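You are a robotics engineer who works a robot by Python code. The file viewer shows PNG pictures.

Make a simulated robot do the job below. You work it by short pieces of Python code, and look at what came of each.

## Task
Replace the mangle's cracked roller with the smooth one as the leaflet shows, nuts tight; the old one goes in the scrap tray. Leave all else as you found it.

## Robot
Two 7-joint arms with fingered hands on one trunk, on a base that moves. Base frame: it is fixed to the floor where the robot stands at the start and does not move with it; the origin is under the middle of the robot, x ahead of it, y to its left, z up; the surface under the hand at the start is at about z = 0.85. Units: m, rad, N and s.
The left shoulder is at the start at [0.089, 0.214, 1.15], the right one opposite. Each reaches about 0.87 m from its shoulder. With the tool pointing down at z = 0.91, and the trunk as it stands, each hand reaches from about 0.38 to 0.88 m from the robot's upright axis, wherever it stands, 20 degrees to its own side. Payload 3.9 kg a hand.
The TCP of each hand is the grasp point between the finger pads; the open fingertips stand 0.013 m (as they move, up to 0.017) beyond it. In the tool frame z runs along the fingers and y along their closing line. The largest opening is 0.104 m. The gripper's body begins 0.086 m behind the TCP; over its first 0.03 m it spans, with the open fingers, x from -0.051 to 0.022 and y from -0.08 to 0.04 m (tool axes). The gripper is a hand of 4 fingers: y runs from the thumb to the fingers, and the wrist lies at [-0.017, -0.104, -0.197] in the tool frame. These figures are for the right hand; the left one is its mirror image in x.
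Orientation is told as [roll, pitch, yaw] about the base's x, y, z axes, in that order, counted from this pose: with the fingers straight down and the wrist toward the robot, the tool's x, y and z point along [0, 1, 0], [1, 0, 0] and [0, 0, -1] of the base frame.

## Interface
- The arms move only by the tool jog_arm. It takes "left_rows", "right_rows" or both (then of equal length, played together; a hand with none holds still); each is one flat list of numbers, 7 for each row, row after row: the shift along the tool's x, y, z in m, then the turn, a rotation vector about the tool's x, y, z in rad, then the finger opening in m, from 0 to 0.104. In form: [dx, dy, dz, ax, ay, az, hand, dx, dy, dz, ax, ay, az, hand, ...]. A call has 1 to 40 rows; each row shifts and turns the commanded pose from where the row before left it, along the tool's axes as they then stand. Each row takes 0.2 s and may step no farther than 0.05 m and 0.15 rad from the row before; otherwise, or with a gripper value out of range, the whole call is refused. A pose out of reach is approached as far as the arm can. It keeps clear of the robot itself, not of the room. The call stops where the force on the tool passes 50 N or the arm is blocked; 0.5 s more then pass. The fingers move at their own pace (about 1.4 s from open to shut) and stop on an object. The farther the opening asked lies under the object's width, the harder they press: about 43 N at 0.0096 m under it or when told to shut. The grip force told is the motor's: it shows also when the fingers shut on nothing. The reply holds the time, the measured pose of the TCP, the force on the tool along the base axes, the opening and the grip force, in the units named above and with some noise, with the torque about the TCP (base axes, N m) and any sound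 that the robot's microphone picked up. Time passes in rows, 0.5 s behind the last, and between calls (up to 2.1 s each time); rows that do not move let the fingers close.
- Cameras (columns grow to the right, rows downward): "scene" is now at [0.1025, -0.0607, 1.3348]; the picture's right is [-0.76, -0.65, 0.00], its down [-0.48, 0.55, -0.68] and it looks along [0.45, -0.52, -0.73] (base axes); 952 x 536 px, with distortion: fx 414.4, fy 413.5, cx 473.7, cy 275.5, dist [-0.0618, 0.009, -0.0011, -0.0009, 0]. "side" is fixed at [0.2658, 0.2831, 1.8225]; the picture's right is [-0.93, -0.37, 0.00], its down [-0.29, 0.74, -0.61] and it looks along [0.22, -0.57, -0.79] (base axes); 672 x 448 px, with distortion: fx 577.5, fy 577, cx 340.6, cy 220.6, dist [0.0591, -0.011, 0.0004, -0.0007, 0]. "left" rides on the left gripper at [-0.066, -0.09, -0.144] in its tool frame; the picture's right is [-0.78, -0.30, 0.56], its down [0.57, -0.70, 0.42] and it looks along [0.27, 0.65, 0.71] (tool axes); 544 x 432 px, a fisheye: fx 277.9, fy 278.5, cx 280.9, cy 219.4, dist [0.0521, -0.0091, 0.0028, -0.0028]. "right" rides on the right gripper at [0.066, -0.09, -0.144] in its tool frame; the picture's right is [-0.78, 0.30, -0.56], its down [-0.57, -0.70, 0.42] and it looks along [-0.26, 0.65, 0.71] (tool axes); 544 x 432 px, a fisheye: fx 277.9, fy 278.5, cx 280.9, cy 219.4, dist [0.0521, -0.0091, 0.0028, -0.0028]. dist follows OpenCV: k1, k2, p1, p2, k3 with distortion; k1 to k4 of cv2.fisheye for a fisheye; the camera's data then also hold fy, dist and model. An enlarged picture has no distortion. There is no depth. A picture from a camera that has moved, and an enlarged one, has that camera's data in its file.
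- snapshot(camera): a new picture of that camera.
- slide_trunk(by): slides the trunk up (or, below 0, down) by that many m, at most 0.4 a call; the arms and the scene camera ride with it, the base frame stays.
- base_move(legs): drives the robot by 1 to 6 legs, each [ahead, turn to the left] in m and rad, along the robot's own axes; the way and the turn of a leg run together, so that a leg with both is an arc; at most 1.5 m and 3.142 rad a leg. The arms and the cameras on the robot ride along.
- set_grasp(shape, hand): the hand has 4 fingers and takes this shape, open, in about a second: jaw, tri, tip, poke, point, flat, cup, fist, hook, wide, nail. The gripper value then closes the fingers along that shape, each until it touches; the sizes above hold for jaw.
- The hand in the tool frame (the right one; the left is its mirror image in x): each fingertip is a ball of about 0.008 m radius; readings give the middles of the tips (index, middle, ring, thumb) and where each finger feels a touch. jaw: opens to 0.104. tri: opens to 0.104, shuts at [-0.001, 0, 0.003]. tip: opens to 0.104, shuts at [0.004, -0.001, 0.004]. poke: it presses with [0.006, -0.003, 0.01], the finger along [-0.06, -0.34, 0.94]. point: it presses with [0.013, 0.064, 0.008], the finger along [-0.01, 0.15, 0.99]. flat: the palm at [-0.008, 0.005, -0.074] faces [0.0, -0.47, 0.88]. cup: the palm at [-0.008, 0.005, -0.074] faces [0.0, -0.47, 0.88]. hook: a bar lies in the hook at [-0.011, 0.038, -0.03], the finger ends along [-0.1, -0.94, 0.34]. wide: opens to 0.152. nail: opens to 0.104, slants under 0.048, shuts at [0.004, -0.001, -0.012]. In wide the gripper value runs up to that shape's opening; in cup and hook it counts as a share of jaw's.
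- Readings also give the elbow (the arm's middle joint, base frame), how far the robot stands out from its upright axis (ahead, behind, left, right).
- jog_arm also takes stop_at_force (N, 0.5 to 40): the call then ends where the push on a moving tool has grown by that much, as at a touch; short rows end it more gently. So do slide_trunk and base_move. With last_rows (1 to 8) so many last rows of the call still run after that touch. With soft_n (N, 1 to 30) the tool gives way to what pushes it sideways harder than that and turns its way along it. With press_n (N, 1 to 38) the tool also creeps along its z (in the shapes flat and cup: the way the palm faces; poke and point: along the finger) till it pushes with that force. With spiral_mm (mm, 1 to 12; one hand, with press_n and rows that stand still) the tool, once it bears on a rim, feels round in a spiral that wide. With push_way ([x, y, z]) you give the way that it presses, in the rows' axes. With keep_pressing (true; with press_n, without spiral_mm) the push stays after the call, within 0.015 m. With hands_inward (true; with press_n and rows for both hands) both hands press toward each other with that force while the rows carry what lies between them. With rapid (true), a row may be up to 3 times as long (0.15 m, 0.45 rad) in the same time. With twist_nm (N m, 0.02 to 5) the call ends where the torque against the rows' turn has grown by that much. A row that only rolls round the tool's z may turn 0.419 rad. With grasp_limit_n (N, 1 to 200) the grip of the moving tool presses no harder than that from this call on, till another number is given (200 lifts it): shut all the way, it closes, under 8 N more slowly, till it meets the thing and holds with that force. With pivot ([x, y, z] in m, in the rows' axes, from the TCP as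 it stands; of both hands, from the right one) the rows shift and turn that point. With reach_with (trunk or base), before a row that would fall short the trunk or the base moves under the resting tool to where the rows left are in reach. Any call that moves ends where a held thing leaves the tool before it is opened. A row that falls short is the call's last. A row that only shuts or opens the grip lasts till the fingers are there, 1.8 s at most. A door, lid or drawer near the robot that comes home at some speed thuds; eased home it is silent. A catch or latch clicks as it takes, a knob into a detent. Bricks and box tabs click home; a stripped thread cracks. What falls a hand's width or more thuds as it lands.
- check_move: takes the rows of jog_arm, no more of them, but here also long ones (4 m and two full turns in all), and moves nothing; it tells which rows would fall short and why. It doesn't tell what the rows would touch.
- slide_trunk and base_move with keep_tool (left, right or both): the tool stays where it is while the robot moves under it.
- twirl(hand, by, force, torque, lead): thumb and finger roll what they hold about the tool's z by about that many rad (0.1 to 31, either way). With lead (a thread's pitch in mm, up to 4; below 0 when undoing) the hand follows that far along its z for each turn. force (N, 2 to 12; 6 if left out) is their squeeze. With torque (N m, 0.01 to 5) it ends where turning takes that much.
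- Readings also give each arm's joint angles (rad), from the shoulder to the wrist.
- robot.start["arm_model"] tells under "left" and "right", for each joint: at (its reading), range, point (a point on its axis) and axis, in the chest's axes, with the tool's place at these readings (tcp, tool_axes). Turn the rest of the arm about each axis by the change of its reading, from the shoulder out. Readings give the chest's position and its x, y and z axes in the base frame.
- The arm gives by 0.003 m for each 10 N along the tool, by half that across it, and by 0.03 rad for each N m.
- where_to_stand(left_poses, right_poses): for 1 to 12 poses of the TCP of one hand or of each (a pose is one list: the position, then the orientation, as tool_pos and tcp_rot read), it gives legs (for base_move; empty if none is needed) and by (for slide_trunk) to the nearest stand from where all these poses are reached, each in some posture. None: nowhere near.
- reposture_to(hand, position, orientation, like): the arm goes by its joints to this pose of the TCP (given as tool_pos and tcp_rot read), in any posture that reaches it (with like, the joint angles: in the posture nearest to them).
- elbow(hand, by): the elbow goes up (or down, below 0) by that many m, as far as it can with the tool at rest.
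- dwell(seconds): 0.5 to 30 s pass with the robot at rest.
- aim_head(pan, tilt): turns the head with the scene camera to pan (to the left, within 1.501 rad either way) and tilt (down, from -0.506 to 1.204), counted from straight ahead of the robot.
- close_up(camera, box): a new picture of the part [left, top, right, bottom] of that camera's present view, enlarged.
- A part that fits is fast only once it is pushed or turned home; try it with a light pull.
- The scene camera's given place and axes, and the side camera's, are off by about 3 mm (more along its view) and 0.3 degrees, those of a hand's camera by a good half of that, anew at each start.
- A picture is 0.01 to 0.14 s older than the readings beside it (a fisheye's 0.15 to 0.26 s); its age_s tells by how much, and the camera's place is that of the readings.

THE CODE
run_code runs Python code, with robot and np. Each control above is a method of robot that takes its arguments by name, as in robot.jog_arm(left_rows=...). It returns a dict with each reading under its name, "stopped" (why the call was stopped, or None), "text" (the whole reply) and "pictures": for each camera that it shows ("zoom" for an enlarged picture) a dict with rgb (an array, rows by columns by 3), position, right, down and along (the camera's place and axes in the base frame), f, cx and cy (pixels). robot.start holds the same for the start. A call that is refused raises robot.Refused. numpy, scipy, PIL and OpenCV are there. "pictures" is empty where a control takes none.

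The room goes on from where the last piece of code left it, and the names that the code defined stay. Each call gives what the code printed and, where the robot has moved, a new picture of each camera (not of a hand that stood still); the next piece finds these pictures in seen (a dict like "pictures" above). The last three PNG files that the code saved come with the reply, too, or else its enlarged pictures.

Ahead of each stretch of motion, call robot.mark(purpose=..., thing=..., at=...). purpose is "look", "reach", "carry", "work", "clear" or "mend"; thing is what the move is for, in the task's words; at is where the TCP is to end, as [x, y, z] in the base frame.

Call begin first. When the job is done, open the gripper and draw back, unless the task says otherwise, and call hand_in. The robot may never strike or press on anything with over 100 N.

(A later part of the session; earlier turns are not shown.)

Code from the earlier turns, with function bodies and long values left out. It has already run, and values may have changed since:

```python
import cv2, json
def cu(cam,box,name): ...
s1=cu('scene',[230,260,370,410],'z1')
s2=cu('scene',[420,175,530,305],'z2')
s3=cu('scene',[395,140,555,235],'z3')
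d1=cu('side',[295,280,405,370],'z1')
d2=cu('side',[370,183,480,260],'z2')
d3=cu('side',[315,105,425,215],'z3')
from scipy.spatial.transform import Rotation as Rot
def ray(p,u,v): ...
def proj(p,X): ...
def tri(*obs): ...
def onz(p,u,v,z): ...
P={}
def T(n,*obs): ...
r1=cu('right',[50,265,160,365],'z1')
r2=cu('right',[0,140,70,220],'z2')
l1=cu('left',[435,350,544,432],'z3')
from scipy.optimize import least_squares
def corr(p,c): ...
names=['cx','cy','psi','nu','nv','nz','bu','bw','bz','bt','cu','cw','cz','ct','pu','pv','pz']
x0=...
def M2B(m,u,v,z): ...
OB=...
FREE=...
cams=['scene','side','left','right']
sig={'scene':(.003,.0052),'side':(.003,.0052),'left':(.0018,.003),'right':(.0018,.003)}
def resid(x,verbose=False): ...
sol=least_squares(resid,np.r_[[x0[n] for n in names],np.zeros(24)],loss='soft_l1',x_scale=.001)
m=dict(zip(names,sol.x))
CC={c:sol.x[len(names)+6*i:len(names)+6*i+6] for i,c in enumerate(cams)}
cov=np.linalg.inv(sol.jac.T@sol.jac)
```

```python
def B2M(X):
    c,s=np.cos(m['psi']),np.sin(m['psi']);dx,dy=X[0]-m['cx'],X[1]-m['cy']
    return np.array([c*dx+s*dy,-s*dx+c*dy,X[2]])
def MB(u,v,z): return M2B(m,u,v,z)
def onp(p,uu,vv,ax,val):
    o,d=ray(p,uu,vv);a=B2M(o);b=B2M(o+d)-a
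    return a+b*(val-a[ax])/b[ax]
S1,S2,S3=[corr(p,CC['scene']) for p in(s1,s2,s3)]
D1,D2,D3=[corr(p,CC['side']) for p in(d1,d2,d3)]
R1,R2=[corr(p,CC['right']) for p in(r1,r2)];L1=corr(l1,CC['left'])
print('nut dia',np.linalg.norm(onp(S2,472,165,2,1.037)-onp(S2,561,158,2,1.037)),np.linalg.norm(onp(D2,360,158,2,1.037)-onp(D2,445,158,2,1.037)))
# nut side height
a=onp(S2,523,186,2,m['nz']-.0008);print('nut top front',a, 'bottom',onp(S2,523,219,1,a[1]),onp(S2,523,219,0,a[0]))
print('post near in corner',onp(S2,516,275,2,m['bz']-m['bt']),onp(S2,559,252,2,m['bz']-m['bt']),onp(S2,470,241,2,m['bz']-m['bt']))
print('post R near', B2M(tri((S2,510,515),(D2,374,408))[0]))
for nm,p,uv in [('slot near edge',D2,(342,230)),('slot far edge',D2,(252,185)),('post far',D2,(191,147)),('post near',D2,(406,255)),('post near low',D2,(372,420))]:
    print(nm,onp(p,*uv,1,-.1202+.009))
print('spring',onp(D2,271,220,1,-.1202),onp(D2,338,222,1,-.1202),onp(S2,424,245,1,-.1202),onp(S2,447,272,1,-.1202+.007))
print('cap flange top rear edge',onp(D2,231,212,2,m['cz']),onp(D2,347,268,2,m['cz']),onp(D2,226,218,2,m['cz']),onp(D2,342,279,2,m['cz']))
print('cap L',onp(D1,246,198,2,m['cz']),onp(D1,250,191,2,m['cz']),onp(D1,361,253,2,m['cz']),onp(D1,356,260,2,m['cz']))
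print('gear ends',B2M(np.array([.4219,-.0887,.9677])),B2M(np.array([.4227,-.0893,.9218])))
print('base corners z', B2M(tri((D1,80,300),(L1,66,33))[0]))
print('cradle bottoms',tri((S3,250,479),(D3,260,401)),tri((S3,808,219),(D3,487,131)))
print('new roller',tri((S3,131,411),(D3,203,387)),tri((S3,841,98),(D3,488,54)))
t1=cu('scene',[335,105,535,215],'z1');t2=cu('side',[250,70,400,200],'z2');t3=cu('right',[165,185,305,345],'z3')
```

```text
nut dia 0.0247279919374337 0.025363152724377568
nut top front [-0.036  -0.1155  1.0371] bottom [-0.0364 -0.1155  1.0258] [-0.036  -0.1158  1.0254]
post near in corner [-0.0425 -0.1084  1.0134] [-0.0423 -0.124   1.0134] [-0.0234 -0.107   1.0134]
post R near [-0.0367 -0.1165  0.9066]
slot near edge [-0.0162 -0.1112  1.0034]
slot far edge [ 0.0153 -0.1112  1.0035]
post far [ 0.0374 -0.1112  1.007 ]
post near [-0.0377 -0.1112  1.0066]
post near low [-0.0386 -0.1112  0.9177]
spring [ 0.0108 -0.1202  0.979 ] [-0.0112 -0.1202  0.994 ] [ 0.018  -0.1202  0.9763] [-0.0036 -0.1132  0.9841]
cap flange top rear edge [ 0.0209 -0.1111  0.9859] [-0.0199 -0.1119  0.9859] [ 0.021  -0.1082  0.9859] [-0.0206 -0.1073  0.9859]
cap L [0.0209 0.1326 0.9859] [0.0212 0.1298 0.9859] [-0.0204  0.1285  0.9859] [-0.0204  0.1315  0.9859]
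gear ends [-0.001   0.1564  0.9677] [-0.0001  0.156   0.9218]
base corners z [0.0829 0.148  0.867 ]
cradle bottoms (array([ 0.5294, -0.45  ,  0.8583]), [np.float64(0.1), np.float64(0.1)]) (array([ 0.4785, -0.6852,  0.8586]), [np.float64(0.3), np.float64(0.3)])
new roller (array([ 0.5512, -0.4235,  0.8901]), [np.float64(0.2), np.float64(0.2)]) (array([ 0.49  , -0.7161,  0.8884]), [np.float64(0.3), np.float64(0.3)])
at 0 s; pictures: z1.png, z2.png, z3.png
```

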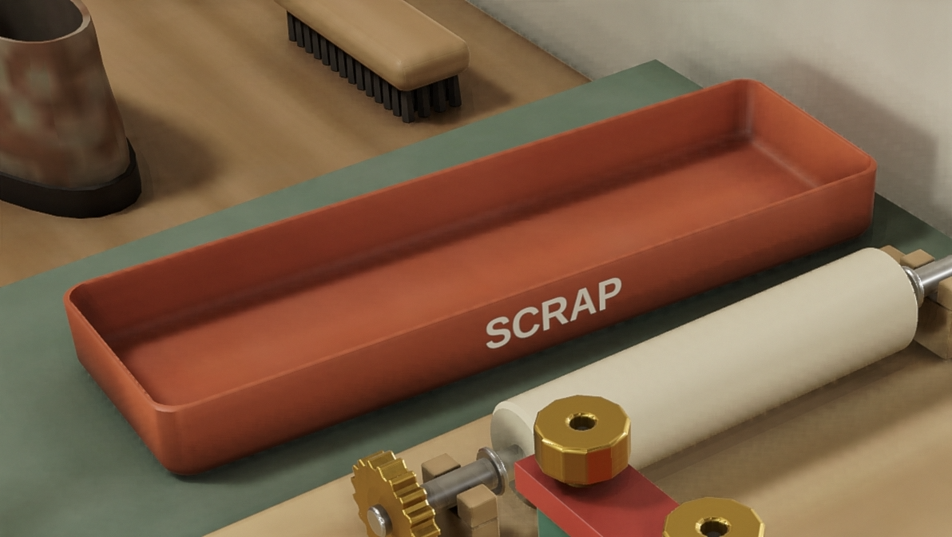

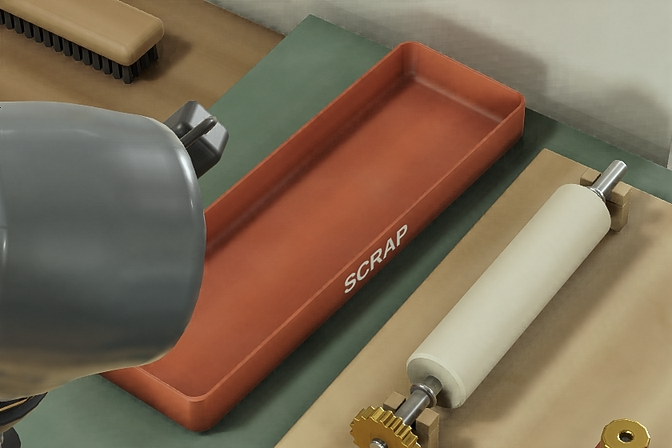

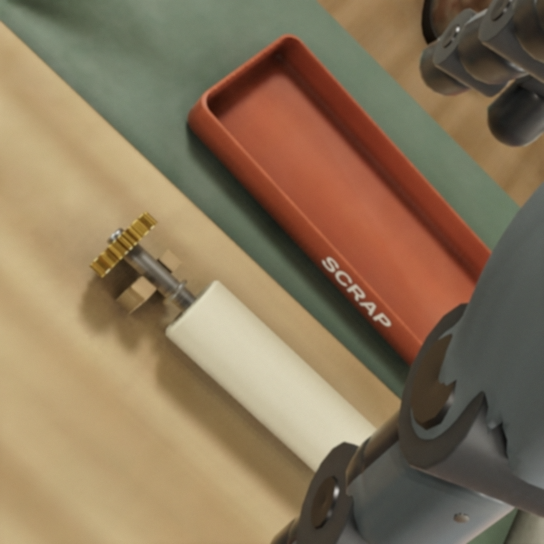

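```python
T1,T2,T3=corr(t1,CC['scene']),corr(t2,CC['side']),corr(t3,CC['right'])
for nm,obs in [('tray far R',[(T1,746,80),(T2,406,42)]),('tray near R',[(T1,876,162),(T2,524,100)]),('tray near L',[(T1,166,408),(T2,194,400),(T3,203,101)]),('tray far L',[(T1,66,294),(T3,290,36)]),('tray near L bottom',[(T1,180,476),(T2,198,431)]),('new gear end',[(T1,377,520),(T3,114,236),(D3,203,387)]),('table corner',[(T1,655,60),(T2,310,15)])]:
    X,e=tri(*obs);print(nm,X,B2M(X),e)
# new roller
A=np.array([.5512,-.4235,.8901]);B=np.array([.49,-.7161,.8884])
print(B2M(A),B2M(B),np.linalg.norm(A-B),np.arctan2(-(A-B)[0],(A-B)[1]))
for uv in [(217,280),(166,327),(318,470),(375,428),(148,212),(91,266),(158,222),(101,278),(190,290),(177,305)]:
    print(uv,onp(T3,*uv,2,.889))
print('old roller right end',onp(R1,289,157,2,.968),onp(R1,183,236,2,.968))
print('old roller left end',onp(L1,206,134,2,.968),onp(L1,271,233,2,.968))
print('old gear',onp(L1,100,121,2,.968),onp(L1,111,120,2,.968),onp(L1,146,228,2,.968),onp(L1,158,226,2,.968))
print('old shaft end',onp(R1,338,277,2,.968))
print('wheel',onp(R1,252,362,2,.922),onp(R1,426,228,2,.922),onp(R1,447,297,2,.94))
sp=robot.start['pictures']
SC=corr(sp['scene'],CC['scene']);SD=corr(sp['side'],CC['side'])
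for uv in [(660,243),(527,163),(303,247),(0,385),(230,535),(322,455),(523,325),(228,312),(42,403),(300,243),(20,368)]:
    print(uv,onp(SC,*uv,2,.857))
```

```text
tray far R [ 0.675  -0.7904  0.8819] [ 0.3934 -0.4768  0.8819] [np.float64(0.0), np.float64(0.0)]
tray near R [ 0.5733 -0.7584  0.8862] [ 0.2873 -0.4668  0.8862] [np.float64(0.6), np.float64(0.6)]
tray near L [ 0.6735 -0.4241  0.8825] [ 0.3152 -0.1189  0.8825] [np.float64(0.9), np.float64(0.9), np.float64(0.8)]
tray far L [ 0.7693 -0.4507  0.883 ] [ 0.4145 -0.1249  0.883 ] [np.float64(0.9), np.float64(0.9)]
tray near L bottom [ 0.6753 -0.4256  0.849 ] [ 0.3173 -0.12    0.849 ] [np.float64(0.3), np.float64(0.3)]
new gear end [ 0.5512 -0.4242  0.8897] [ 0.1958 -0.1446  0.8897] [np.float64(0.5), np.float64(0.6), np.float64(0.2)]
table corner [ 0.7684 -0.8303  0.849 ] [ 0.4931 -0.4962  0.849 ] [np.float64(0.3), np.float64(0.3)]
[ 0.1956 -0.1439  0.8901] [ 0.197  -0.4429  0.8884] 0.29893659862920763 -0.2061868305397211
(217, 280) [ 0.2202 -0.2096  0.889 ]
(166, 327) [ 0.1761 -0.2054  0.889 ]
(318, 470) [ 0.1743 -0.3343  0.889 ]
(375, 428) [ 0.22  -0.352  0.889]
(148, 212) [ 0.2219 -0.1486  0.889 ]
(91, 266) [ 0.1727 -0.1485  0.889 ]
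(158, 222) [ 0.2216 -0.1575  0.889 ]
(101, 278) [ 0.1715 -0.1576  0.889 ]
(190, 290) [ 0.2032 -0.2012  0.889 ]
(177, 305) [ 0.1906 -0.2015  0.889 ]
old roller right end [ 0.0208 -0.0905  0.968 ] [-0.0205 -0.0894  0.968 ]
old roller left end [0.0209 0.0912 0.968 ] [-0.0228  0.0879  0.968 ]
old gear [0.0295 0.1483 0.968 ] [0.0298 0.141  0.968 ] [-0.0239  0.1501  0.968 ] [-0.0227  0.1428  0.968 ]
old shaft end [ 0.0001 -0.1426  0.968 ]
wheel [-0.0369 -0.1422  0.922 ] [ 0.0402 -0.1524  0.922 ] [ 0.0221 -0.1832  0.94  ]
(660, 243) [-0.0929 -0.4558  0.857 ]
(527, 163) [ 0.2331 -0.4441  0.857 ]
(303, 247) [0.2683 0.0347 0.857 ]
(0, 385) [0.2617 0.4695 0.857 ]
(230, 535) [-0.099   0.2606  0.857 ]
(322, 455) [-0.0784  0.15    0.857 ]
(523, 325) [-0.0787 -0.1522  0.857 ]
(228, 312) [0.2007 0.1784 0.857 ]
(42, 403) [0.1951 0.4206 0.857 ]
(300, 243) [0.2813 0.0351 0.857 ]
(20, 368) [0.2772 0.4463 0.857 ]
at 0 s; pictures: none, as the robot has not moved
```

```python
R0=np.array([[0,1,0],[1,0,0],[0,0,-1.]]).T
def rpy2R(r): return Rot.from_euler('xyz',r).as_matrix()@R0
def R2rpy(R): return Rot.from_matrix(R@R0.T).as_euler('xyz')
psi=m['psi']
YAW={'left':psi-np.pi/2,'right':psi+np.pi/2}
def pose(u,v,z,yaw): return [float(a) for a in list(MB(u,v,z))+[0,0,yaw]]
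Lp=[pose(u,v,z,YAW['left']) for u,v,z in[(-.027,.12,1.035),(.027,.12,1.035),(-.027,.12,1.08),(0,.12,.99),(-.027,.25,.87),(.03,.25,.87),(.1,.25,.87),(0,.25,1.08)]]
Rp=[pose(u,v,z,YAW['right']) for u,v,z in[(-.027,-.12,1.035),(.027,-.12,1.035),(-.027,-.12,1.08),(0,-.12,.99),(-.027,-.28,.87),(.03,-.28,.87),(.1,-.28,.87),(0,-.28,1.08)]]
Rp2=[pose(0,0,.97,psi),pose(0,0,1.1,psi),pose(.196,-.3,.89,psi),[.673,-.606,.877,0,0,-.28]]
for kw in [dict(left_poses=Lp),dict(right_poses=Rp),dict(right_poses=Rp2),dict(left_poses=Lp,right_poses=Rp+Rp2)]:
    r=robot.where_to_stand(**kw);print({k:v for k,v in r.items() if k!='pictures'})
```

```text
{'stopped': None, 'text': 'legs: []\nby: 0.0', 'legs': [], 'by': 0.0}
{'stopped': None, 'text': 'legs: [[0.0, -1.571], [0.075, 0.0], [0.0, 1.571]]\nby: 0.0', 'legs': [[0.0, -1.571], [0.075, 0.0], [0.0, 1.571]], 'by': 0.0}
{'stopped': None, 'text': 'legs: [[0.0, -1.571], [0.15, 0.0], [0.0, 1.571]]\nby: 0.0', 'legs': [[0.0, -1.571], [0.15, 0.0], [0.0, 1.571]], 'by': 0.0}
{'stopped': None, 'text': 'legs: [[0.0, -1.571], [0.15, 0.0], [0.0, 1.571]]\nby: 0.0', 'legs': [[0.0, -1.571], [0.15, 0.0], [0.0, 1.571]], 'by': 0.0}
at 0 s; pictures: scene, side
```

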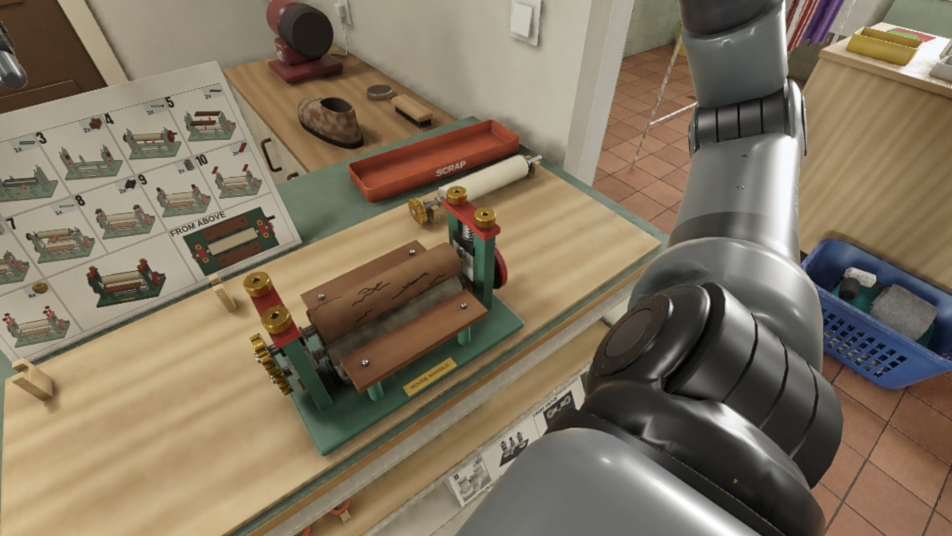

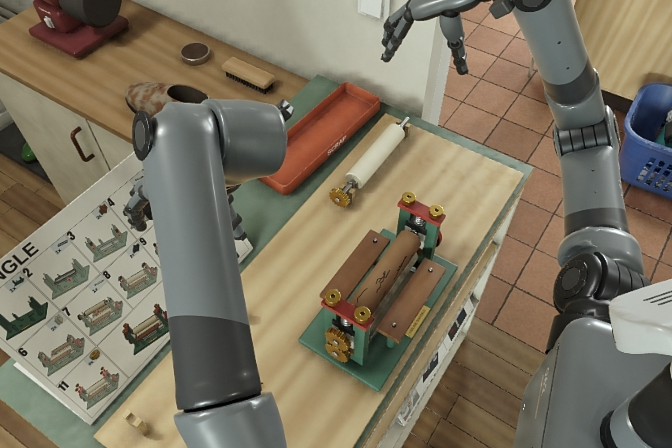

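```python
AM=robot.start['arm_model']
def fk(h,q,chest=np.array([-0.0003,-0.0009,1.1218]),pts=False):
    a=AM[h];R=np.eye(3);t=np.zeros(3);out=[]
    for i in range(7):
        p=np.array(a['point'][i]);ax=np.array(a['axis'][i]);ax=ax/np.linalg.norm(ax)
        out.append(R@p+t+chest)
        Ri=Rot.from_rotvec(ax*(q[i]-a['at'][i])).as_matrix()
        t=R@(p-Ri@p)+t;R=R@Ri
    X=R@np.array(a['tcp'])+t+chest;RR=R@np.array(a['tool_axes']).T
    return (X,RR,np.array(out)) if pts else (X,RR)
def ik(h,ps,q0,dz=0,dxy=(0,0),w=0.002):
    a=AM[h];lo,hi=np.array(a['range']).T;X=np.array(ps[:3]);R=rpy2R(ps[3:]);ch=np.array([dxy[0],dxy[1],1.1218+dz])
    mid=(lo+hi)/2;half=(hi-lo)/2
    def f(q):
        x,r=fk(h,q,ch);return np.r_[(x-X)*10,Rot.from_matrix(r@R.T).as_rotvec()*2,w*((q-mid)/half)**5,0.0005*(q-q0)]
    s=least_squares(f,np.clip(q0,lo+1e-3,hi-1e-3),bounds=(lo,hi))
    x,r,pp=fk(h,s.x,ch,True)
    return s.x,np.linalg.norm(x-X),np.min(np.minimum(s.x-lo,hi-s.x)),pp[3]
for ps in Rp+Rp2:
    r=robot.where_to_stand(right_poses=[ps]);print(np.array(ps),r['legs'],r['by'])
qR=np.array(AM['right']['at']);qL=np.array(AM['left']['at'])
for dz in(0,.1,.2):
    print('dz',dz)
    for ps in Rp+Rp2:
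        q,e,mg,el=ik('right',ps,qR,dz);print(' R',np.round(q,2),round(e,4),round(mg,2),np.round(el,2))
    for ps in Lp:
        q,e,mg,el=ik('left',ps,qL,dz);print(' L',np.round(q,2),round(e,4),round(mg,2),np.round(el,2))
```

```text
[ 0.3386 -0.3535  1.035   0.      0.      1.3599] [] 0.0
[ 0.3914 -0.3648  1.035   0.      0.      1.3599] [] 0.0
[ 0.3386 -0.3535  1.08    0.      0.      1.3599] [] 0.0
[ 0.365  -0.3592  0.99    0.      0.      1.3599] [] 0.0
[ 0.3051 -0.51    0.87    0.      0.      1.3599] [] 0.0
[ 0.3608 -0.5219  0.87    0.      0.      1.3599] [] 0.0
[ 0.4293 -0.5366  0.87    0.      0.      1.3599] [[0.0, -1.571], [0.075, 0.0], [0.0, 1.571]] 0.0
[ 0.3315 -0.5156  1.08    0.      0.      1.3599] [] 0.0
[ 0.3901 -0.2418  0.97    0.      0.     -0.2109] [] 0.0
[ 0.3901 -0.2418  1.1     0.      0.     -0.2109] [] 0.0
[ 0.519  -0.5762  0.89    0.      0.     -0.2109] [] 0.0
[ 0.673 -0.606  0.877  0.     0.    -0.28 ] [[0.0, -1.571], [0.15, 0.0], [0.0, 1.571]] 0.0
dz 0
 R [-0.49  1.34  0.98  2.23  2.26 -1.65 -0.79] 0.0 0.29 [ 0.02 -0.51  1.09]
 R [-0.27  1.46  0.72  2.06  2.22 -1.62 -0.84] 0.0 0.39 [ 0.06 -0.51  1.11]
 R [-0.44  1.41  1.05  2.16  2.35 -1.7  -0.74] 0.0 0.3 [ 0.03 -0.51  1.11]
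 R [-0.42  1.33  0.77  2.19  2.14 -1.58 -0.87] 0.0 0.32 [ 0.03 -0.51  1.08]
 R [-0.66  1.18  0.74  1.88  2.   -1.66 -1.42] 0.0 0.35 [-0.03 -0.49  1.05]
 R [-0.46  1.34  0.52  1.69  2.05 -1.6  -1.44] 0.0 0.41 [ 0.02 -0.51  1.07]
 R [-0.01  1.43  0.1   1.43  2.06 -1.6  -1.49] 0.0 0.41 [ 0.1  -0.51  1.08]
 R [-0.7   1.52  1.15  1.65  2.33 -1.9  -1.19] 0.0 0.11 [ 0.02 -0.51  1.15]
 R [ 0.29  0.92 -0.08  2.51  0.88 -2.01  1.02] 0.0474 0.0 [ 0.17 -0.45  0.96]
 R [-0.98  1.86  1.58  2.51  1.67 -1.48  1.26] 0.0115 0.0 [ 0.07 -0.49  1.23]
 R [-0.09  1.14  0.28  1.75  1.02 -1.19  0.24] 0.0 0.77 [ 0.08 -0.49  1.01]
 R [ 0.72  0.99 -0.21  0.93  0.9  -1.08  0.07] 0.0 0.89 [ 0.26 -0.44  1.03]
 L [ 1.59  0.77 -1.11  1.98 -1.57  1.05 -3.  ] 0.0348 0.0 [0.36 0.31 1.19]
 L [ 1.72  0.79 -1.28  1.89 -1.57  0.89 -3.  ] 0.0397 0.0 [0.35 0.31 1.22]
 L [ 1.5   0.67 -0.88  1.91 -1.57  1.28 -3.  ] 0.0375 0.0 [0.37 0.3  1.16]
 L [ 1.82  0.82 -1.49  1.98 -1.57  0.7  -3.  ] 0.0339 0.0 [0.35 0.31 1.25]
 L [ 2.38  0.57 -2.46  1.9  -2.57 -0.58 -1.94] 0.0 0.1 [0.3  0.21 1.35]
 L [ 2.3   0.49 -2.47  1.68 -2.61 -0.69 -1.87] 0.0 0.1 [0.31 0.19 1.33]
 L [ 2.18  0.38 -2.47  1.35 -2.67 -0.84 -1.78] 0.0 0.1 [0.34 0.17 1.29]
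 L [ 1.3   0.89 -0.69  2.02 -1.57  1.44 -3.  ] 0.0619 0.0 [0.34 0.37 1.14]
dz 0.1
 R [-0.55  1.2   0.75  2.31  2.03 -1.53 -0.93] 0.0 0.21 [-0.01 -0.49  1.15]
 R [-0.33  1.31  0.54  2.13  2.02 -1.51 -0.95] 0.0 0.38 [ 0.04 -0.51  1.16]
 R [-0.53  1.25  0.86  2.28  2.14 -1.59 -0.87] 0.0 0.23 [ 0.   -0.5   1.17]
 R [-0.45  1.21  0.53  2.22  1.92 -1.47 -0.99] 0.0 0.29 [ 0.01 -0.5   1.14]
 R [-0.57  1.1   0.47  1.78  1.85 -1.53 -1.55] 0.0 0.48 [-0.02 -0.48  1.12]
 R [-0.34  1.22  0.27  1.6   1.9  -1.5  -1.56] 0.0 0.51 [ 0.03 -0.5   1.13]
 R [ 0.05  1.25 -0.02  1.32  1.9  -1.53 -1.6 ] 0.0 0.48 [ 0.11 -0.5   1.13]
 R [-0.65  1.38  0.93  1.77  2.19 -1.77 -1.3 ] 0.0 0.24 [ 0.   -0.51  1.21]
 R [-0.19 -0.4  -0.22  2.51 -0.54 -1.69 -0.09] 0.0054 0.0 [ 0.05 -0.1   0.96]
 R [-1.15  1.94  1.37  2.51  1.45 -1.3   1.32] 0.0312 0.0 [ 0.1  -0.49  1.33]
 R [-0.08  0.97  0.17  1.64  0.87 -1.04  0.17] 0.0 0.87 [ 0.08 -0.46  1.06]
 R [ 0.72  0.86 -0.25  0.71  0.89 -0.88 -0.03] 0.0 0.67 [ 0.27 -0.41  1.11]
 L [ 1.97  0.78 -1.78  2.03 -1.57  0.42 -3.  ] 0.0271 0.0 [0.34 0.29 1.38]
 L [ 2.04  0.72 -1.88  1.92 -1.57  0.31 -3.  ] 0.0314 0.0 [0.34 0.27 1.39]
 L [ 1.8   0.83 -1.48  2.03 -1.57  0.71 -3.  ] 0.0308 0.0 [0.35 0.31 1.34]
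 L [ 2.08  0.64 -2.02  1.94 -1.57  0.15 -3.  ] 0.0256 0.0 [0.34 0.24 1.39]
 L [ 2.09  0.47 -2.44  1.77 -2.53 -0.46 -2.12] 0.0 0.13 [0.35 0.21 1.38]
 L [ 2.05  0.39 -2.45  1.55 -2.58 -0.59 -2.01] 0.0 0.11 [0.36 0.19 1.36]
 L [ 1.95  0.28 -2.47  1.22 -2.66 -0.76 -1.88] 0.0 0.1 [0.37 0.17 1.32]
 L [ 2.6   0.64 -2.48  1.84 -2.67 -0.8  -1.69] 0.0 0.09 [0.24 0.22 1.5 ]
dz 0.2
 R [-0.54  1.09  0.46  2.27  1.78 -1.42 -1.06] 0.0 0.24 [-0.02 -0.48  1.22]
 R [-0.32  1.18  0.3   2.1   1.81 -1.4  -1.07] 0.0 0.41 [ 0.03 -0.49  1.22]
 R [-0.55  1.14  0.6   2.3   1.89 -1.47 -1.  ] 0.0 0.21 [-0.02 -0.49  1.23]
 R [-0.42  1.09  0.27  2.14  1.71 -1.36 -1.13] 0.0 0.37 [ 0.01 -0.48  1.2 ]
 R [-0.42  1.02  0.22  1.59  1.73 -1.42 -1.7 ] 0.0 0.59 [ 0.   -0.47  1.19]
 R [-0.18  1.07  0.07  1.4   1.75 -1.43 -1.71] 0.0 0.57 [ 0.06 -0.48  1.18]
 R [ 0.17  1.04 -0.13  1.07  1.73 -1.49 -1.77] 0.0 0.52 [ 0.14 -0.47  1.18]
 R [-0.59  1.27  0.68  1.79  2.03 -1.64 -1.42] 0.0 0.37 [-0.   -0.5   1.27]
 R [-0.46  0.19 -0.33  2.43 -0.23 -1.36  0.45] 0.0 0.08 [-0.04 -0.26  1.06]
 R [-0.04 -0.4  -0.17  2.51 -0.58 -1.83 -0.11] 0.0082 0.0 [ 0.09 -0.11  1.06]
 R [-0.03  0.83  0.06  1.44  0.79 -0.86  0.08] 0.0 1.07 [ 0.09 -0.44  1.13]
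 R [ 0.87  0.82 -1.02  0.36  1.59 -0.49 -0.13] 0.0111 0.33 [ 0.3  -0.38  1.21]
 L [ 2.34  0.23 -2.29  1.72 -2.4  -0.45 -1.85] 0.0 0.28 [0.3  0.12 1.52]
 L [ 2.29  0.17 -2.34  1.51 -2.47 -0.57 -1.76] 0.0 0.22 [0.31 0.11 1.5 ]
 L [ 2.08  0.64 -2.03  1.98 -1.57  0.14 -3.  ] 0.0224 0.0 [0.34 0.24 1.49]
 L [ 2.2   0.15 -2.32  1.56 -2.43 -0.46 -1.88] 0.0 0.24 [0.33 0.11 1.48]
 L [ 1.8   0.37 -2.42  1.56 -2.53 -0.41 -2.24] 0.0 0.14 [0.38 0.2  1.39]
 L [ 1.78  0.28 -2.45  1.33 -2.6  -0.54 -2.1 ] 0.0 0.11 [0.38 0.18 1.37]
 L [ 1.68  0.16 -2.48  0.97 -2.69 -0.74 -1.93] 0.0 0.09 [0.37 0.16 1.33]
 L [ 2.37  0.54 -2.47  1.81 -2.6  -0.64 -1.89] 0.0 0.1 [0.3  0.21 1.55]
at 0 s; pictures: scene, side
```

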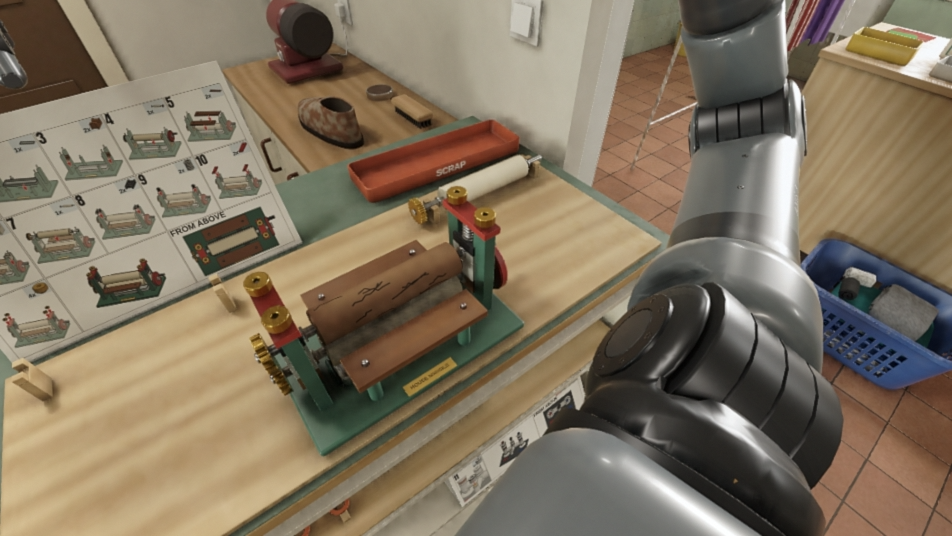

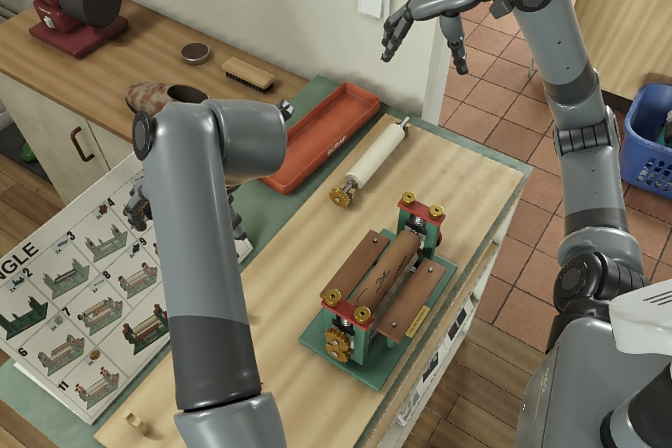

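```python
rng=np.random.default_rng(0)
def ikall(h,ps,n=14,**kw):
    lo,hi=np.array(AM[h]['range']).T;out=[]
    for i in range(n):
        q,e,mg,el=ik(h,ps,rng.uniform(lo,hi),**kw)
        if e<1e-3 and not any(np.abs(q-o[0]).max()<.5 for o in out): out.append((q,mg,el))
    return sorted(out,key=lambda o:-o[1])
for ps in [Lp[0],Lp[4],[.6042,-.0695,1.2295,0,0,0]]:
    print(np.array(ps))
    for q,mg,el in ikall('left',ps)[:5]: print('  ',np.round(q,2),round(mg,2),np.round(el,2))
ps=Rp2[0];print(np.array(ps))
for q,mg,el in ikall('right',ps)[:5]: print('  ',np.round(q,2),round(mg,2),np.round(el,2))
ST=dict(robot.start)
def cur(h): return np.array(ST[h+'_tool_pos'],float),rpy2R(ST[h+'_tcp_rot'])
def rows_for(X0,Rr0,poses,ops):
    rows=[];X,R=X0,Rr0
    for (X1,R1),o in zip(poses,ops):
        rows+=list(R.T@(X1-X))+list(Rot.from_matrix(R.T@R1).as_rotvec())+[o];X,R=X1,R1
    return [float(a) for a in rows]
def chk(h,pl):
    X,R=cur(h);r=robot.check_move(**{h+'_rows':rows_for(X,R,[(np.array(p[:3]),rpy2R(p[3:])) for p in pl],[.05]*len(pl))});print(r['text']);return r
chk('left',[Lp[2],Lp[0],Lp[3],Lp[2],Lp[7],Lp[4],Lp[6]])
chk('right',[Rp[2],Rp[0],Rp[3],Rp[2],Rp[7],Rp[4],Rp[6]])
chk('right',[Rp2[1],Rp2[0],Rp2[1],Rp2[3],Rp2[2]])
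```

```text
[ 0.3888 -0.1188  1.035   0.      0.     -1.7817]
   [ 2.25  0.82 -2.02  1.86 -0.23  0.68  2.02] 0.55 [0.3  0.28 1.34]
   [ 1.76  0.83 -1.44  1.75 -0.89  0.93  2.47] 0.53 [0.35 0.31 1.23]
   [ 1.38  0.69 -0.91  2.08  1.76 -1.23 -0.13] 0.44 [0.37 0.31 1.13]
   [ 2.76  0.49 -2.26  1.78 -2.61 -0.76 -1.41] 0.21 [0.2  0.17 1.42]
[ 0.416   0.0083  0.87    0.      0.     -1.7817]
   [ 0.68  0.73 -0.67  1.82 -1.62  1.4   2.27] 0.61 [0.27 0.38 0.97]
   [ 1.67  1.08 -1.92  1.91 -0.72  0.63  1.9 ] 0.6 [0.32 0.39 1.21]
   [ 0.66  0.76 -0.7   2.2   1.45 -1.39 -0.52] 0.31 [0.26 0.39 0.97]
   [ 2.38  0.56 -2.47  1.9  -2.56 -0.58 -1.95] 0.1 [0.3  0.21 1.35]
[ 0.6042 -0.0695  1.2295  0.      0.      0.    ]
   [ 2.22  0.61 -1.55  0.97 -1.4   1.43 -2.31] 0.57 [0.31 0.22 1.34]
   [ 2.15  0.64 -1.4   1.38  1.59 -1.49  1.21] 0.52 [0.32 0.23 1.33]
   [ 1.67 -0.33  0.2   1.08 -0.31 -2.01  0.46] 0.0 [0.32 0.04 1.14]
[ 0.3901 -0.2418  0.97    0.      0.     -0.2109]
   [ 0.59  2.21 -0.42  2.5  -1.65  0.94 -1.93] 0.01 [ 0.06 -0.46  1.29]
left hand would fall short: row 1, 2, 3, 4, 5, 6, 7 (row 1: joint 7 at its end (1 is at the shoulder); short by 0.103 m and 0.698 rad; another posture of the arm reaches the last pose; with reach_with the robot looks for a place from which the rows are in reach)
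left fingertips at the last pose, as now bent (base frame): [[0.515, -0.072, 0.868], [0.537, -0.078, 0.867], [0.56, -0.083, 0.871], [0.552, 0.041, 0.87]]
every row is in reach
right fingertips at the last pose, as now bent (base frame): [[0.429, -0.476, 0.867], [0.452, -0.48, 0.866], [0.475, -0.486, 0.87], [0.416, -0.595, 0.869]]
right hand would fall short: row 1, 2, 3, 4, 5 (row 1: joint 4 at its end (1 is at the shoulder); short by 0.055 m and 0.035 rad; another posture of the arm reaches the last pose; with reach_with the robot looks for a place from which the rows are in reach)
right fingertips at the last pose, as now bent (base frame): [[0.579, -0.577, 0.887], [0.575, -0.6, 0.886], [0.569, -0.623, 0.89], [0.46, -0.564, 0.889]]
at 0 s; pictures: scene, side
```

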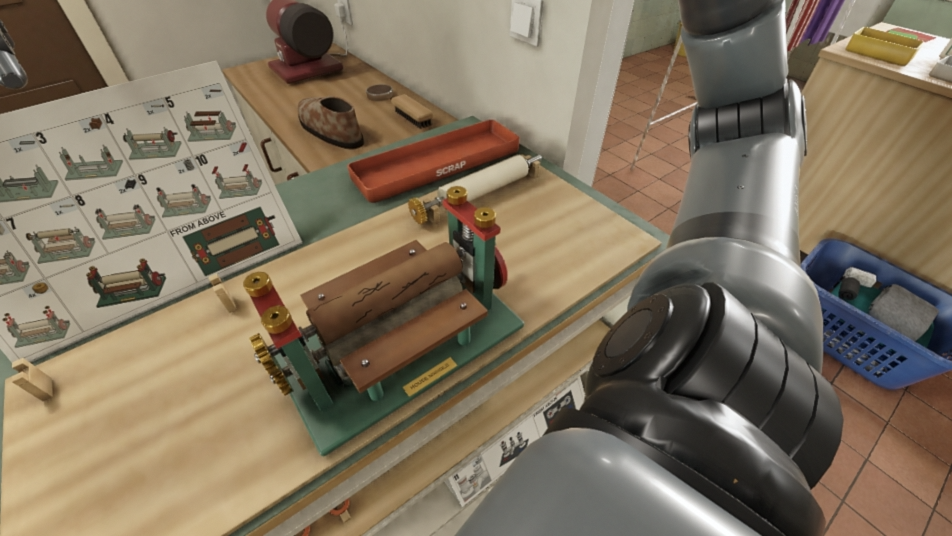

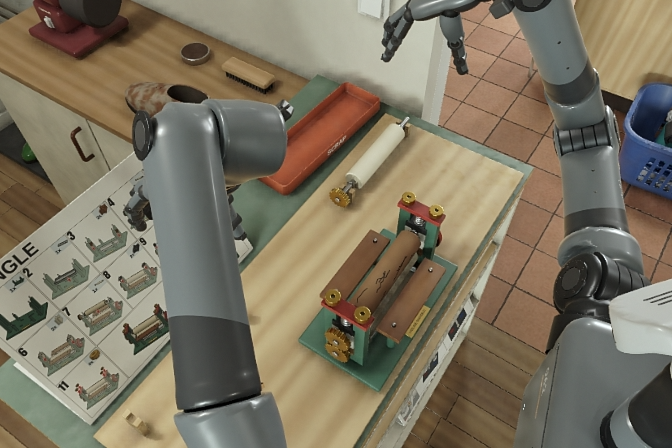

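```python
def tobase(ps,bx,by,hd):
    Rz=Rot.from_euler('z',-hd).as_matrix()
    X=Rz@(np.array(ps[:3])-np.array([bx,by,0]));R=Rz@rpy2R(ps[3:])
    return list(X)+list(R2rpy(R))
def tp(X,yaw,tilt): return list(X)+[0,tilt,yaw]   # tilt>0: fingers point back towards the robot
qLn=np.array([1.38,.69,-.91,2.08,1.76,-1.23,-.13])
qRa=np.array([-.3,1.3,.6,2.1,2.1,-1.5,-.9]);qRb=np.array([-.3,1.4,.7,2.2,1.3,-1.3,.7]);qRc=np.array([.7,1,-.2,.9,.9,-1.1,.1])
tests=[('right',Rp[0],qRa),('right',Rp[2],qRa),('right',Rp[4],qRa),('right',Rp[6],qRa),('right',Rp[7],qRa),
 ('right',tp(MB(0,0,.97),psi,0),qRb),('right',tp(MB(0,0,1.09),psi,0),qRb),('right',tp(MB(.196,-.3,.89),psi,0),qRc),('right',tp([.673,-.606,.877],-.28,0),qRc),('right',tp([.673,-.606,.877],-.28,-.25),qRc),
 ('left',Lp[0],qLn),('left',Lp[2],qLn),('left',Lp[4],qLn),('left',Lp[6],qLn)]
import time;t0=time.time()
for (bx,by,hd,dz) in [(0,0,-.3,0),(0,0,-.5,0),(-.06,0,-.21,0),(-.06,.01,-.35,0),(-.1,.01,-.21,0),(-.06,.01,-.35,.06),(-.03,0,-.45,.06)]:
    o=[]
    for h,ps,q0 in tests:
        q,e,mg,el=ik(h,tobase(ps,bx,by,hd),q0,dz);o.append(f'{mg:.2f}' if e<1e-3 else f'X{e*1000:.0f}')
    print((bx,by,hd,dz),' '.join(o))
print(time.time()-t0)
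```

```text
(0, 0, -0.3, 0) 0.40 0.40 0.48 0.39 0.21 X2 0.09 0.83 X7 0.79 0.18 0.23 0.08 0.55
(0, 0, -0.5, 0) 0.43 0.38 0.43 0.36 0.21 0.07 0.13 0.81 X30 X9 0.04 0.09 0.00 0.40
(-0.06, 0, -0.21, 0) 0.45 0.18 0.47 0.36 0.21 0.11 0.22 0.84 X26 X5 0.45 0.50 0.35 0.78
(-0.06, 0.01, -0.35, 0) 0.42 0.37 0.43 0.31 0.20 0.16 0.22 0.84 X46 X26 0.34 0.40 0.25 0.78
(-0.1, 0.01, -0.21, 0) 0.42 0.37 0.44 0.26 0.19 0.09 0.16 0.86 X51 X32 0.61 0.67 0.51 0.73
(-0.06, 0.01, -0.35, 0.06) 0.48 0.44 0.47 0.31 0.27 X6 0.16 0.94 X54 X36 0.30 0.33 0.30 0.83
(-0.03, 0, -0.45, 0.06) 0.48 0.44 0.48 0.37 0.28 X19 0.14 0.92 X47 X28 0.12 0.14 0.15 0.61
61.35779333114624
at 0 s; pictures: none, as the robot has not moved
```

```python
def rodr(a,t):
    K=np.array([[0,-a[2],a[1]],[a[2],0,-a[0]],[-a[1],a[0],0]]);return np.eye(3)+np.sin(t)*K+(1-np.cos(t))*K@K
AMn={h:dict(p=np.array(a['point']),ax=np.array([np.array(x)/np.linalg.norm(x) for x in a['axis']]),at=np.array(a['at']),rg=np.array(a['range']),tcp=np.array(a['tcp']),R=np.array(a['tool_axes']).T) for h,a in AM.items()}
def fkj(h,q,ch):
    a=AMn[h];R=np.eye(3);t=np.zeros(3);Pp=[];Ax=[]
    for i in range(7):
        p=a['p'][i];Pp.append(R@p+t+ch);Ax.append(R@a['ax'][i])
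        Ri=rodr(a['ax'][i],q[i]-a['at'][i]);t=R@(p-Ri@p)+t;R=R@Ri
    X=R@a['tcp']+t+ch;Pp=np.array(Pp);Ax=np.array(Ax)
    return X,R@a['R'],np.vstack([np.cross(Ax,X-Pp).T,Ax.T]),Pp
def ik(h,ps,q0,dz=0,it=120):
    a=AMn[h];lo,hi=a['rg'].T;X=np.array(ps[:3]);R=rpy2R(ps[3:]);ch=np.array([0,0,1.1218+dz]);q=np.clip(np.array(q0,float),lo,hi)
    for k in range(it):
        x,r,J,pp=fkj(h,q,ch);E=R@r.T
        e=np.r_[X-x,cv2.Rodrigues(E)[0][:,0]*.3];J=J*np.array([1,1,1,.3,.3,.3])[:,None]
        Ji=J.T@np.linalg.inv(J@J.T+1e-5*np.eye(6))
        g=(np.exp(-(q-lo)/.2)-np.exp(-(hi-q)/.2))*(.25 if k<it-15 else 0)
        dq=Ji@e+(np.eye(7)-Ji@J)@g;dq*=min(1,.2/np.abs(dq).max());q=np.clip(q+dq,lo,hi)
    return q,np.linalg.norm(e),np.min(np.minimum(q-lo,hi-q)),pp[3]
for (bx,dz,tl) in [(0,0,.2),(0,0,.35),(0,.06,.25),(0,.06,.35),(0,.12,.25),(0,.12,.35),(-.04,0,.15),(-.04,0,.25),(-.04,.05,.25),(-.06,0,.0),(-.06,0,.15),(-.06,-.04,.0)]:
    tests=[('right',Rp[0],qRa),('right',Rp[2],qRa),('right',Rp[4],qRa),('right',Rp[6],qRa),('right',Rp[7],qRa),
 ('right',tp(MB(0,0,.97),psi,tl),qRb),('right',tp(MB(0,0,1.09),psi,tl),qRb),('right',tp(MB(.196,-.3,.89),psi,0),qRc),('right',tp([.666,-.59,.877],-.28,0),qRc),('right',tp([.666,-.59,.877],-.28,-.25),qRc),
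 ('left',Lp[0],qLn),('left',Lp[2],qLn),('left',Lp[4],qLn),('left',Lp[6],qLn)]
    o=[]
    for h,ps,q0 in tests:
        q,e,mg,el=ik(h,tobase(ps,bx,0,0),q0,dz);o.append(f'{mg:.2f}' if e<1e-3 else f'X{e*1000:.0f}')
    print((bx,dz,tl),' '.join(o))
for tl in(.2,.3,.4):
    chk('right',[tp(MB(0,0,1.09),psi,tl),tp(MB(0,0,.97),psi,tl),tp(MB(0,0,1.09),psi,tl),tp([.666,-.59,.95],-.28,0),tp([.666,-.59,.877],-.28,0),tp(MB(.196,-.3,.89),psi,0)])
```

```text
code15:19: RuntimeWarning: divide by zero encountered in scalar divide
  dq=Ji@e+(np.eye(7)-Ji@J)@g;dq*=min(1,.2/np.abs(dq).max());q=np.clip(q+dq,lo,hi)
(0, 0, 0.2) 0.29 0.35 0.39 0.50 0.12 X70 0.04 0.76 0.92 1.16 0.44 0.49 0.30 0.85
(0, 0, 0.35) 0.29 0.35 0.39 0.50 0.12 X9 0.15 0.76 0.92 1.16 0.44 0.49 0.30 0.85
(0, 0.06, 0.25) 0.23 0.28 0.49 0.55 0.21 X60 X15 0.81 0.95 1.19 0.40 0.42 0.36 0.91
(0, 0.06, 0.35) 0.23 0.28 0.49 0.55 0.21 X20 0.05 0.81 0.95 1.19 0.40 0.42 0.36 0.91
(0, 0.12, 0.25) 0.21 0.23 0.55 0.59 0.30 X38 X49 0.90 0.80 1.05 0.40 0.39 0.45 0.98
(0, 0.12, 0.35) 0.21 0.23 0.55 0.59 0.30 X18 X9 0.90 0.80 1.05 0.40 0.39 0.45 0.98
(-0.04, 0, 0.15) 0.41 0.40 0.46 0.47 0.17 X16 0.11 0.88 0.70 1.06 0.58 0.63 0.45 0.81
(-0.04, 0, 0.25) 0.41 0.40 0.46 0.47 0.17 0.04 0.20 0.88 0.70 1.06 0.58 0.63 0.45 0.81
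(-0.04, 0.05, 0.25) 0.36 0.40 0.55 0.52 0.25 0.03 0.11 0.94 0.59 0.98 0.54 0.57 0.50 0.86
(-0.06, 0, 0.0) 0.47 0.42 0.50 0.46 0.20 X33 0.06 0.88 X1 0.93 0.65 0.71 0.53 0.79
(-0.06, 0, 0.15) 0.47 0.42 0.50 0.46 0.20 0.04 0.18 0.88 X1 0.93 0.65 0.71 0.53 0.79
(-0.06, -0.04, 0.0) 0.43 0.37 0.43 0.42 0.14 X22 0.13 0.83 0.46 0.97 0.70 0.71 0.52 0.75
right hand would fall short: row 2, 3, 4, 5, 6 (row 2: joint 4 at its end (1 is at the shoulder); short by 0.106 m and 0.0 rad; another posture of the arm reaches the last pose; with reach_with the robot looks for a place from which the rows are in reach)
right fingertips at the last pose, as now bent (base frame): [[0.579, -0.577, 0.887], [0.575, -0.6, 0.886], [0.569, -0.623, 0.89], [0.46, -0.564, 0.889]]
right hand would fall short: row 2, 4, 5, 6 (row 2: joint 1, 4 at its end (1 is at the shoulder); short by 0.037 m and 0.0 rad; another posture of the arm reaches the last pose; with reach_with the robot looks for a place from which the rows are in reach)
right fingertips at the last pose, as now bent (base frame): [[0.579, -0.577, 0.887], [0.575, -0.6, 0.886], [0.569, -0.623, 0.89], [0.46, -0.564, 0.889]]
right hand would fall short: row 4, 5, 6 (row 4: joint 1, 2 at its end (1 is at the shoulder); short by 0.031 m and 0.017 rad; another posture of the arm reaches the last pose; with reach_with the robot looks for a place from which the rows are in reach)
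right fingertips at the last pose, as now bent (base frame): [[0.579, -0.577, 0.887], [0.575, -0.6, 0.886], [0.569, -0.623, 0.89], [0.46, -0.564, 0.889]]
at 0 s; pictures: scene, side
```

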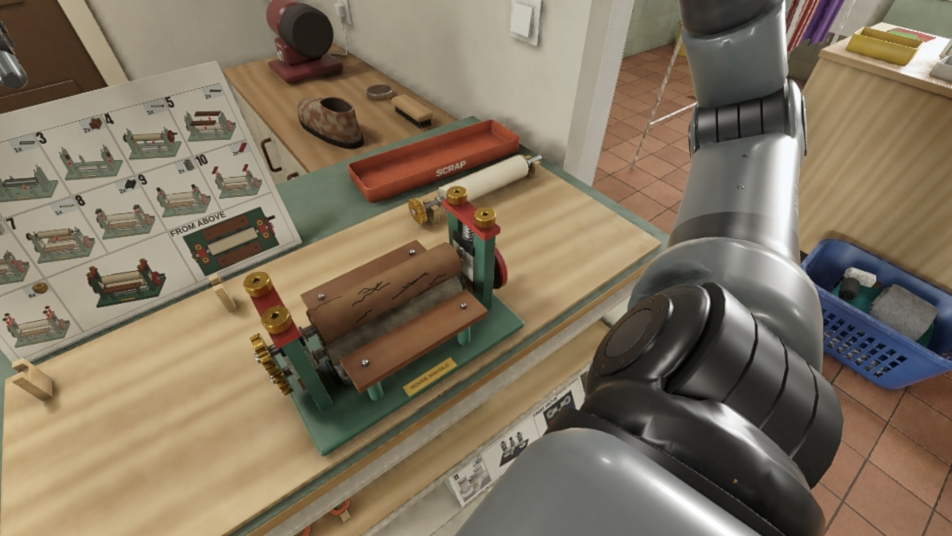

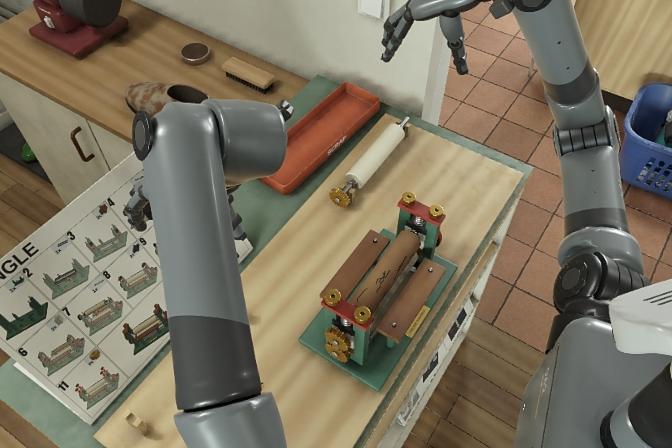

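```python
import warnings;warnings.filterwarnings('ignore')
qLm=np.array([0.3,1.2,-.5,2.1,1.5,-1.5,.3])
for (u0,v0,hd,dz) in [(-.43,0,psi,0),(-.45,0,psi,0),(-.45,-.04,psi,0),(-.45,-.04,psi,.05),(-.47,-.04,psi,0),(-.45,0,-.1,0),(-.45,-.08,psi,0),(-.47,-.08,psi,0.03)]:
    bx,by,_=MB(u0,v0,0)
    tests=[('right',Rp[0],qRa),('right',Rp[2],qRa),('right',Rp[4],qRa),('right',Rp[6],qRa),('right',Rp[7],qRa),
 ('right',tp(MB(0,0,.97),psi,0),qRb),('right',tp(MB(0,0,1.09),psi,0),qRb),('right',tp(MB(.196,-.3,.89),psi,0),qRc),('right',tp([.673,-.606,.877],-.28,0),qRc),
 ('left',Lp[0],qLn),('left',Lp[2],qLn),('left',Lp[4],qLn),('left',Lp[6],qLn),('left',Lp[7],qLn)]
    o=[];qs=[]
    for h,ps,q0 in tests:
        q,e,mg,el=ik(h,tobase(ps,bx,by,hd),q0,dz);o.append(f'{mg:.2f}' if e<1e-3 else f'X{e*1000:.0f}');qs.append(q)
    print((u0,v0,round(hd,2),dz),' '.join(o));print('    ',np.round(qs[0],2),np.round(qs[5],2),np.round(qs[9],2))
a=cu('side',[380,200,672,448],'z1')
b=cu('right',[0,290,120,432],'z2')
for uv in [(0,310),(25,335),(42,365),(35,395),(20,420)]: print(uv,onz(sp['right'],*uv,.3))
```

```text
(-0.43, 0, np.float64(-0.21), 0) 0.17 0.23 0.32 0.67 0.44 X80 X41 0.62 0.89 0.17 0.23 0.26 0.73 0.46
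     [ 0.83  1.42 -0.36  2.34  2.12 -1.29 -0.42] [-1.07  2.57  1.34  2.41  1.2  -1.21  1.93] [ 0.86  1.44 -0.39  2.34  2.14 -1.27 -0.43]
(-0.45, 0, np.float64(-0.21), 0) 0.24 0.30 0.38 0.65 0.45 X88 X52 0.70 0.81 0.24 0.30 0.32 0.74 0.49
     [ 0.89  1.38 -0.44  2.28  2.1  -1.3  -0.45] [-1.09  2.57  1.34  2.35  1.19 -1.19  1.88] [ 0.93  1.41 -0.48  2.28  2.12 -1.28 -0.46]
(-0.45, -0.04, np.float64(-0.21), 0) 0.23 0.29 0.31 0.69 0.50 X148 X111 0.68 0.85 0.26 0.32 0.40 0.69 0.44
     [ 1.01  1.28 -0.56  2.28  2.01 -1.27 -0.34] [-1.08  2.57  1.38  2.3   1.22 -1.22  1.94] [ 0.78  1.49 -0.34  2.25  2.2  -1.32 -0.57]
(-0.45, -0.04, np.float64(-0.21), 0.05) 0.19 0.22 0.34 0.73 0.45 X176 X121 0.73 0.76 0.22 0.26 0.43 0.75 0.53
     [ 0.87  1.24 -0.57  2.32  1.88 -1.24 -0.36] [-1.15  2.57  1.3   2.32  1.05 -1.2   2.04] [ 0.69  1.49 -0.4   2.29  2.11 -1.22 -0.62]
(-0.47, -0.04, np.float64(-0.21), 0) 0.30 0.36 0.38 0.67 0.49 X156 X121 0.72 0.61 0.33 0.39 0.46 0.67 0.44
     [ 1.06  1.25 -0.61  2.21  2.01 -1.28 -0.37] [-1.1   2.57  1.37  2.25  1.21 -1.2   1.9 ] [ 0.87  1.45 -0.44  2.18  2.17 -1.33 -0.59]
(-0.45, 0, -0.1, 0) 0.18 0.24 0.34 0.67 0.44 X30 0.01 0.62 0.89 0.32 0.37 0.38 0.72 0.50
     [ 0.59  1.55 -0.14  2.34  2.18 -1.27 -0.47] [-1.    2.57  1.23  2.42  1.21 -1.18  1.93] [ 1.13  1.25 -0.68  2.2   2.08 -1.28 -0.47]
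(-0.45, -0.08, np.float64(-0.21), 0) 0.24 0.30 0.25 0.73 0.45 X205 X167 0.67 0.86 0.31 0.36 0.49 0.64 0.39
     [ 1.11  1.18 -0.66  2.27  1.93 -1.25 -0.23] [-1.06  2.57  1.4   2.26  1.25 -1.24  2.  ] [ 0.62  1.55 -0.19  2.21  2.26 -1.36 -0.69]
(-0.47, -0.08, np.float64(-0.21), 0.03) 0.29 0.33 0.35 0.73 0.48 X227 X182 0.73 0.57 0.34 0.39 0.56 0.65 0.44
     [ 1.06  1.13 -0.71  2.23  1.85 -1.23 -0.29] [-1.14  2.57  1.35  2.22  1.14 -1.22  2.02] [ 0.68  1.53 -0.35  2.17  2.19 -1.31 -0.74]
(0, 310) [0.23   0.0056 0.3   ]
(25, 335) [ 0.2187 -0.1202  0.3   ]
(42, 365) [ 0.1686 -0.2241  0.3   ]
(35, 395) [ 0.0636 -0.2515  0.3   ]
(20, 420) [-0.048  -0.2436  0.3   ]
at 0 s; pictures: z1.png, z2.png
```

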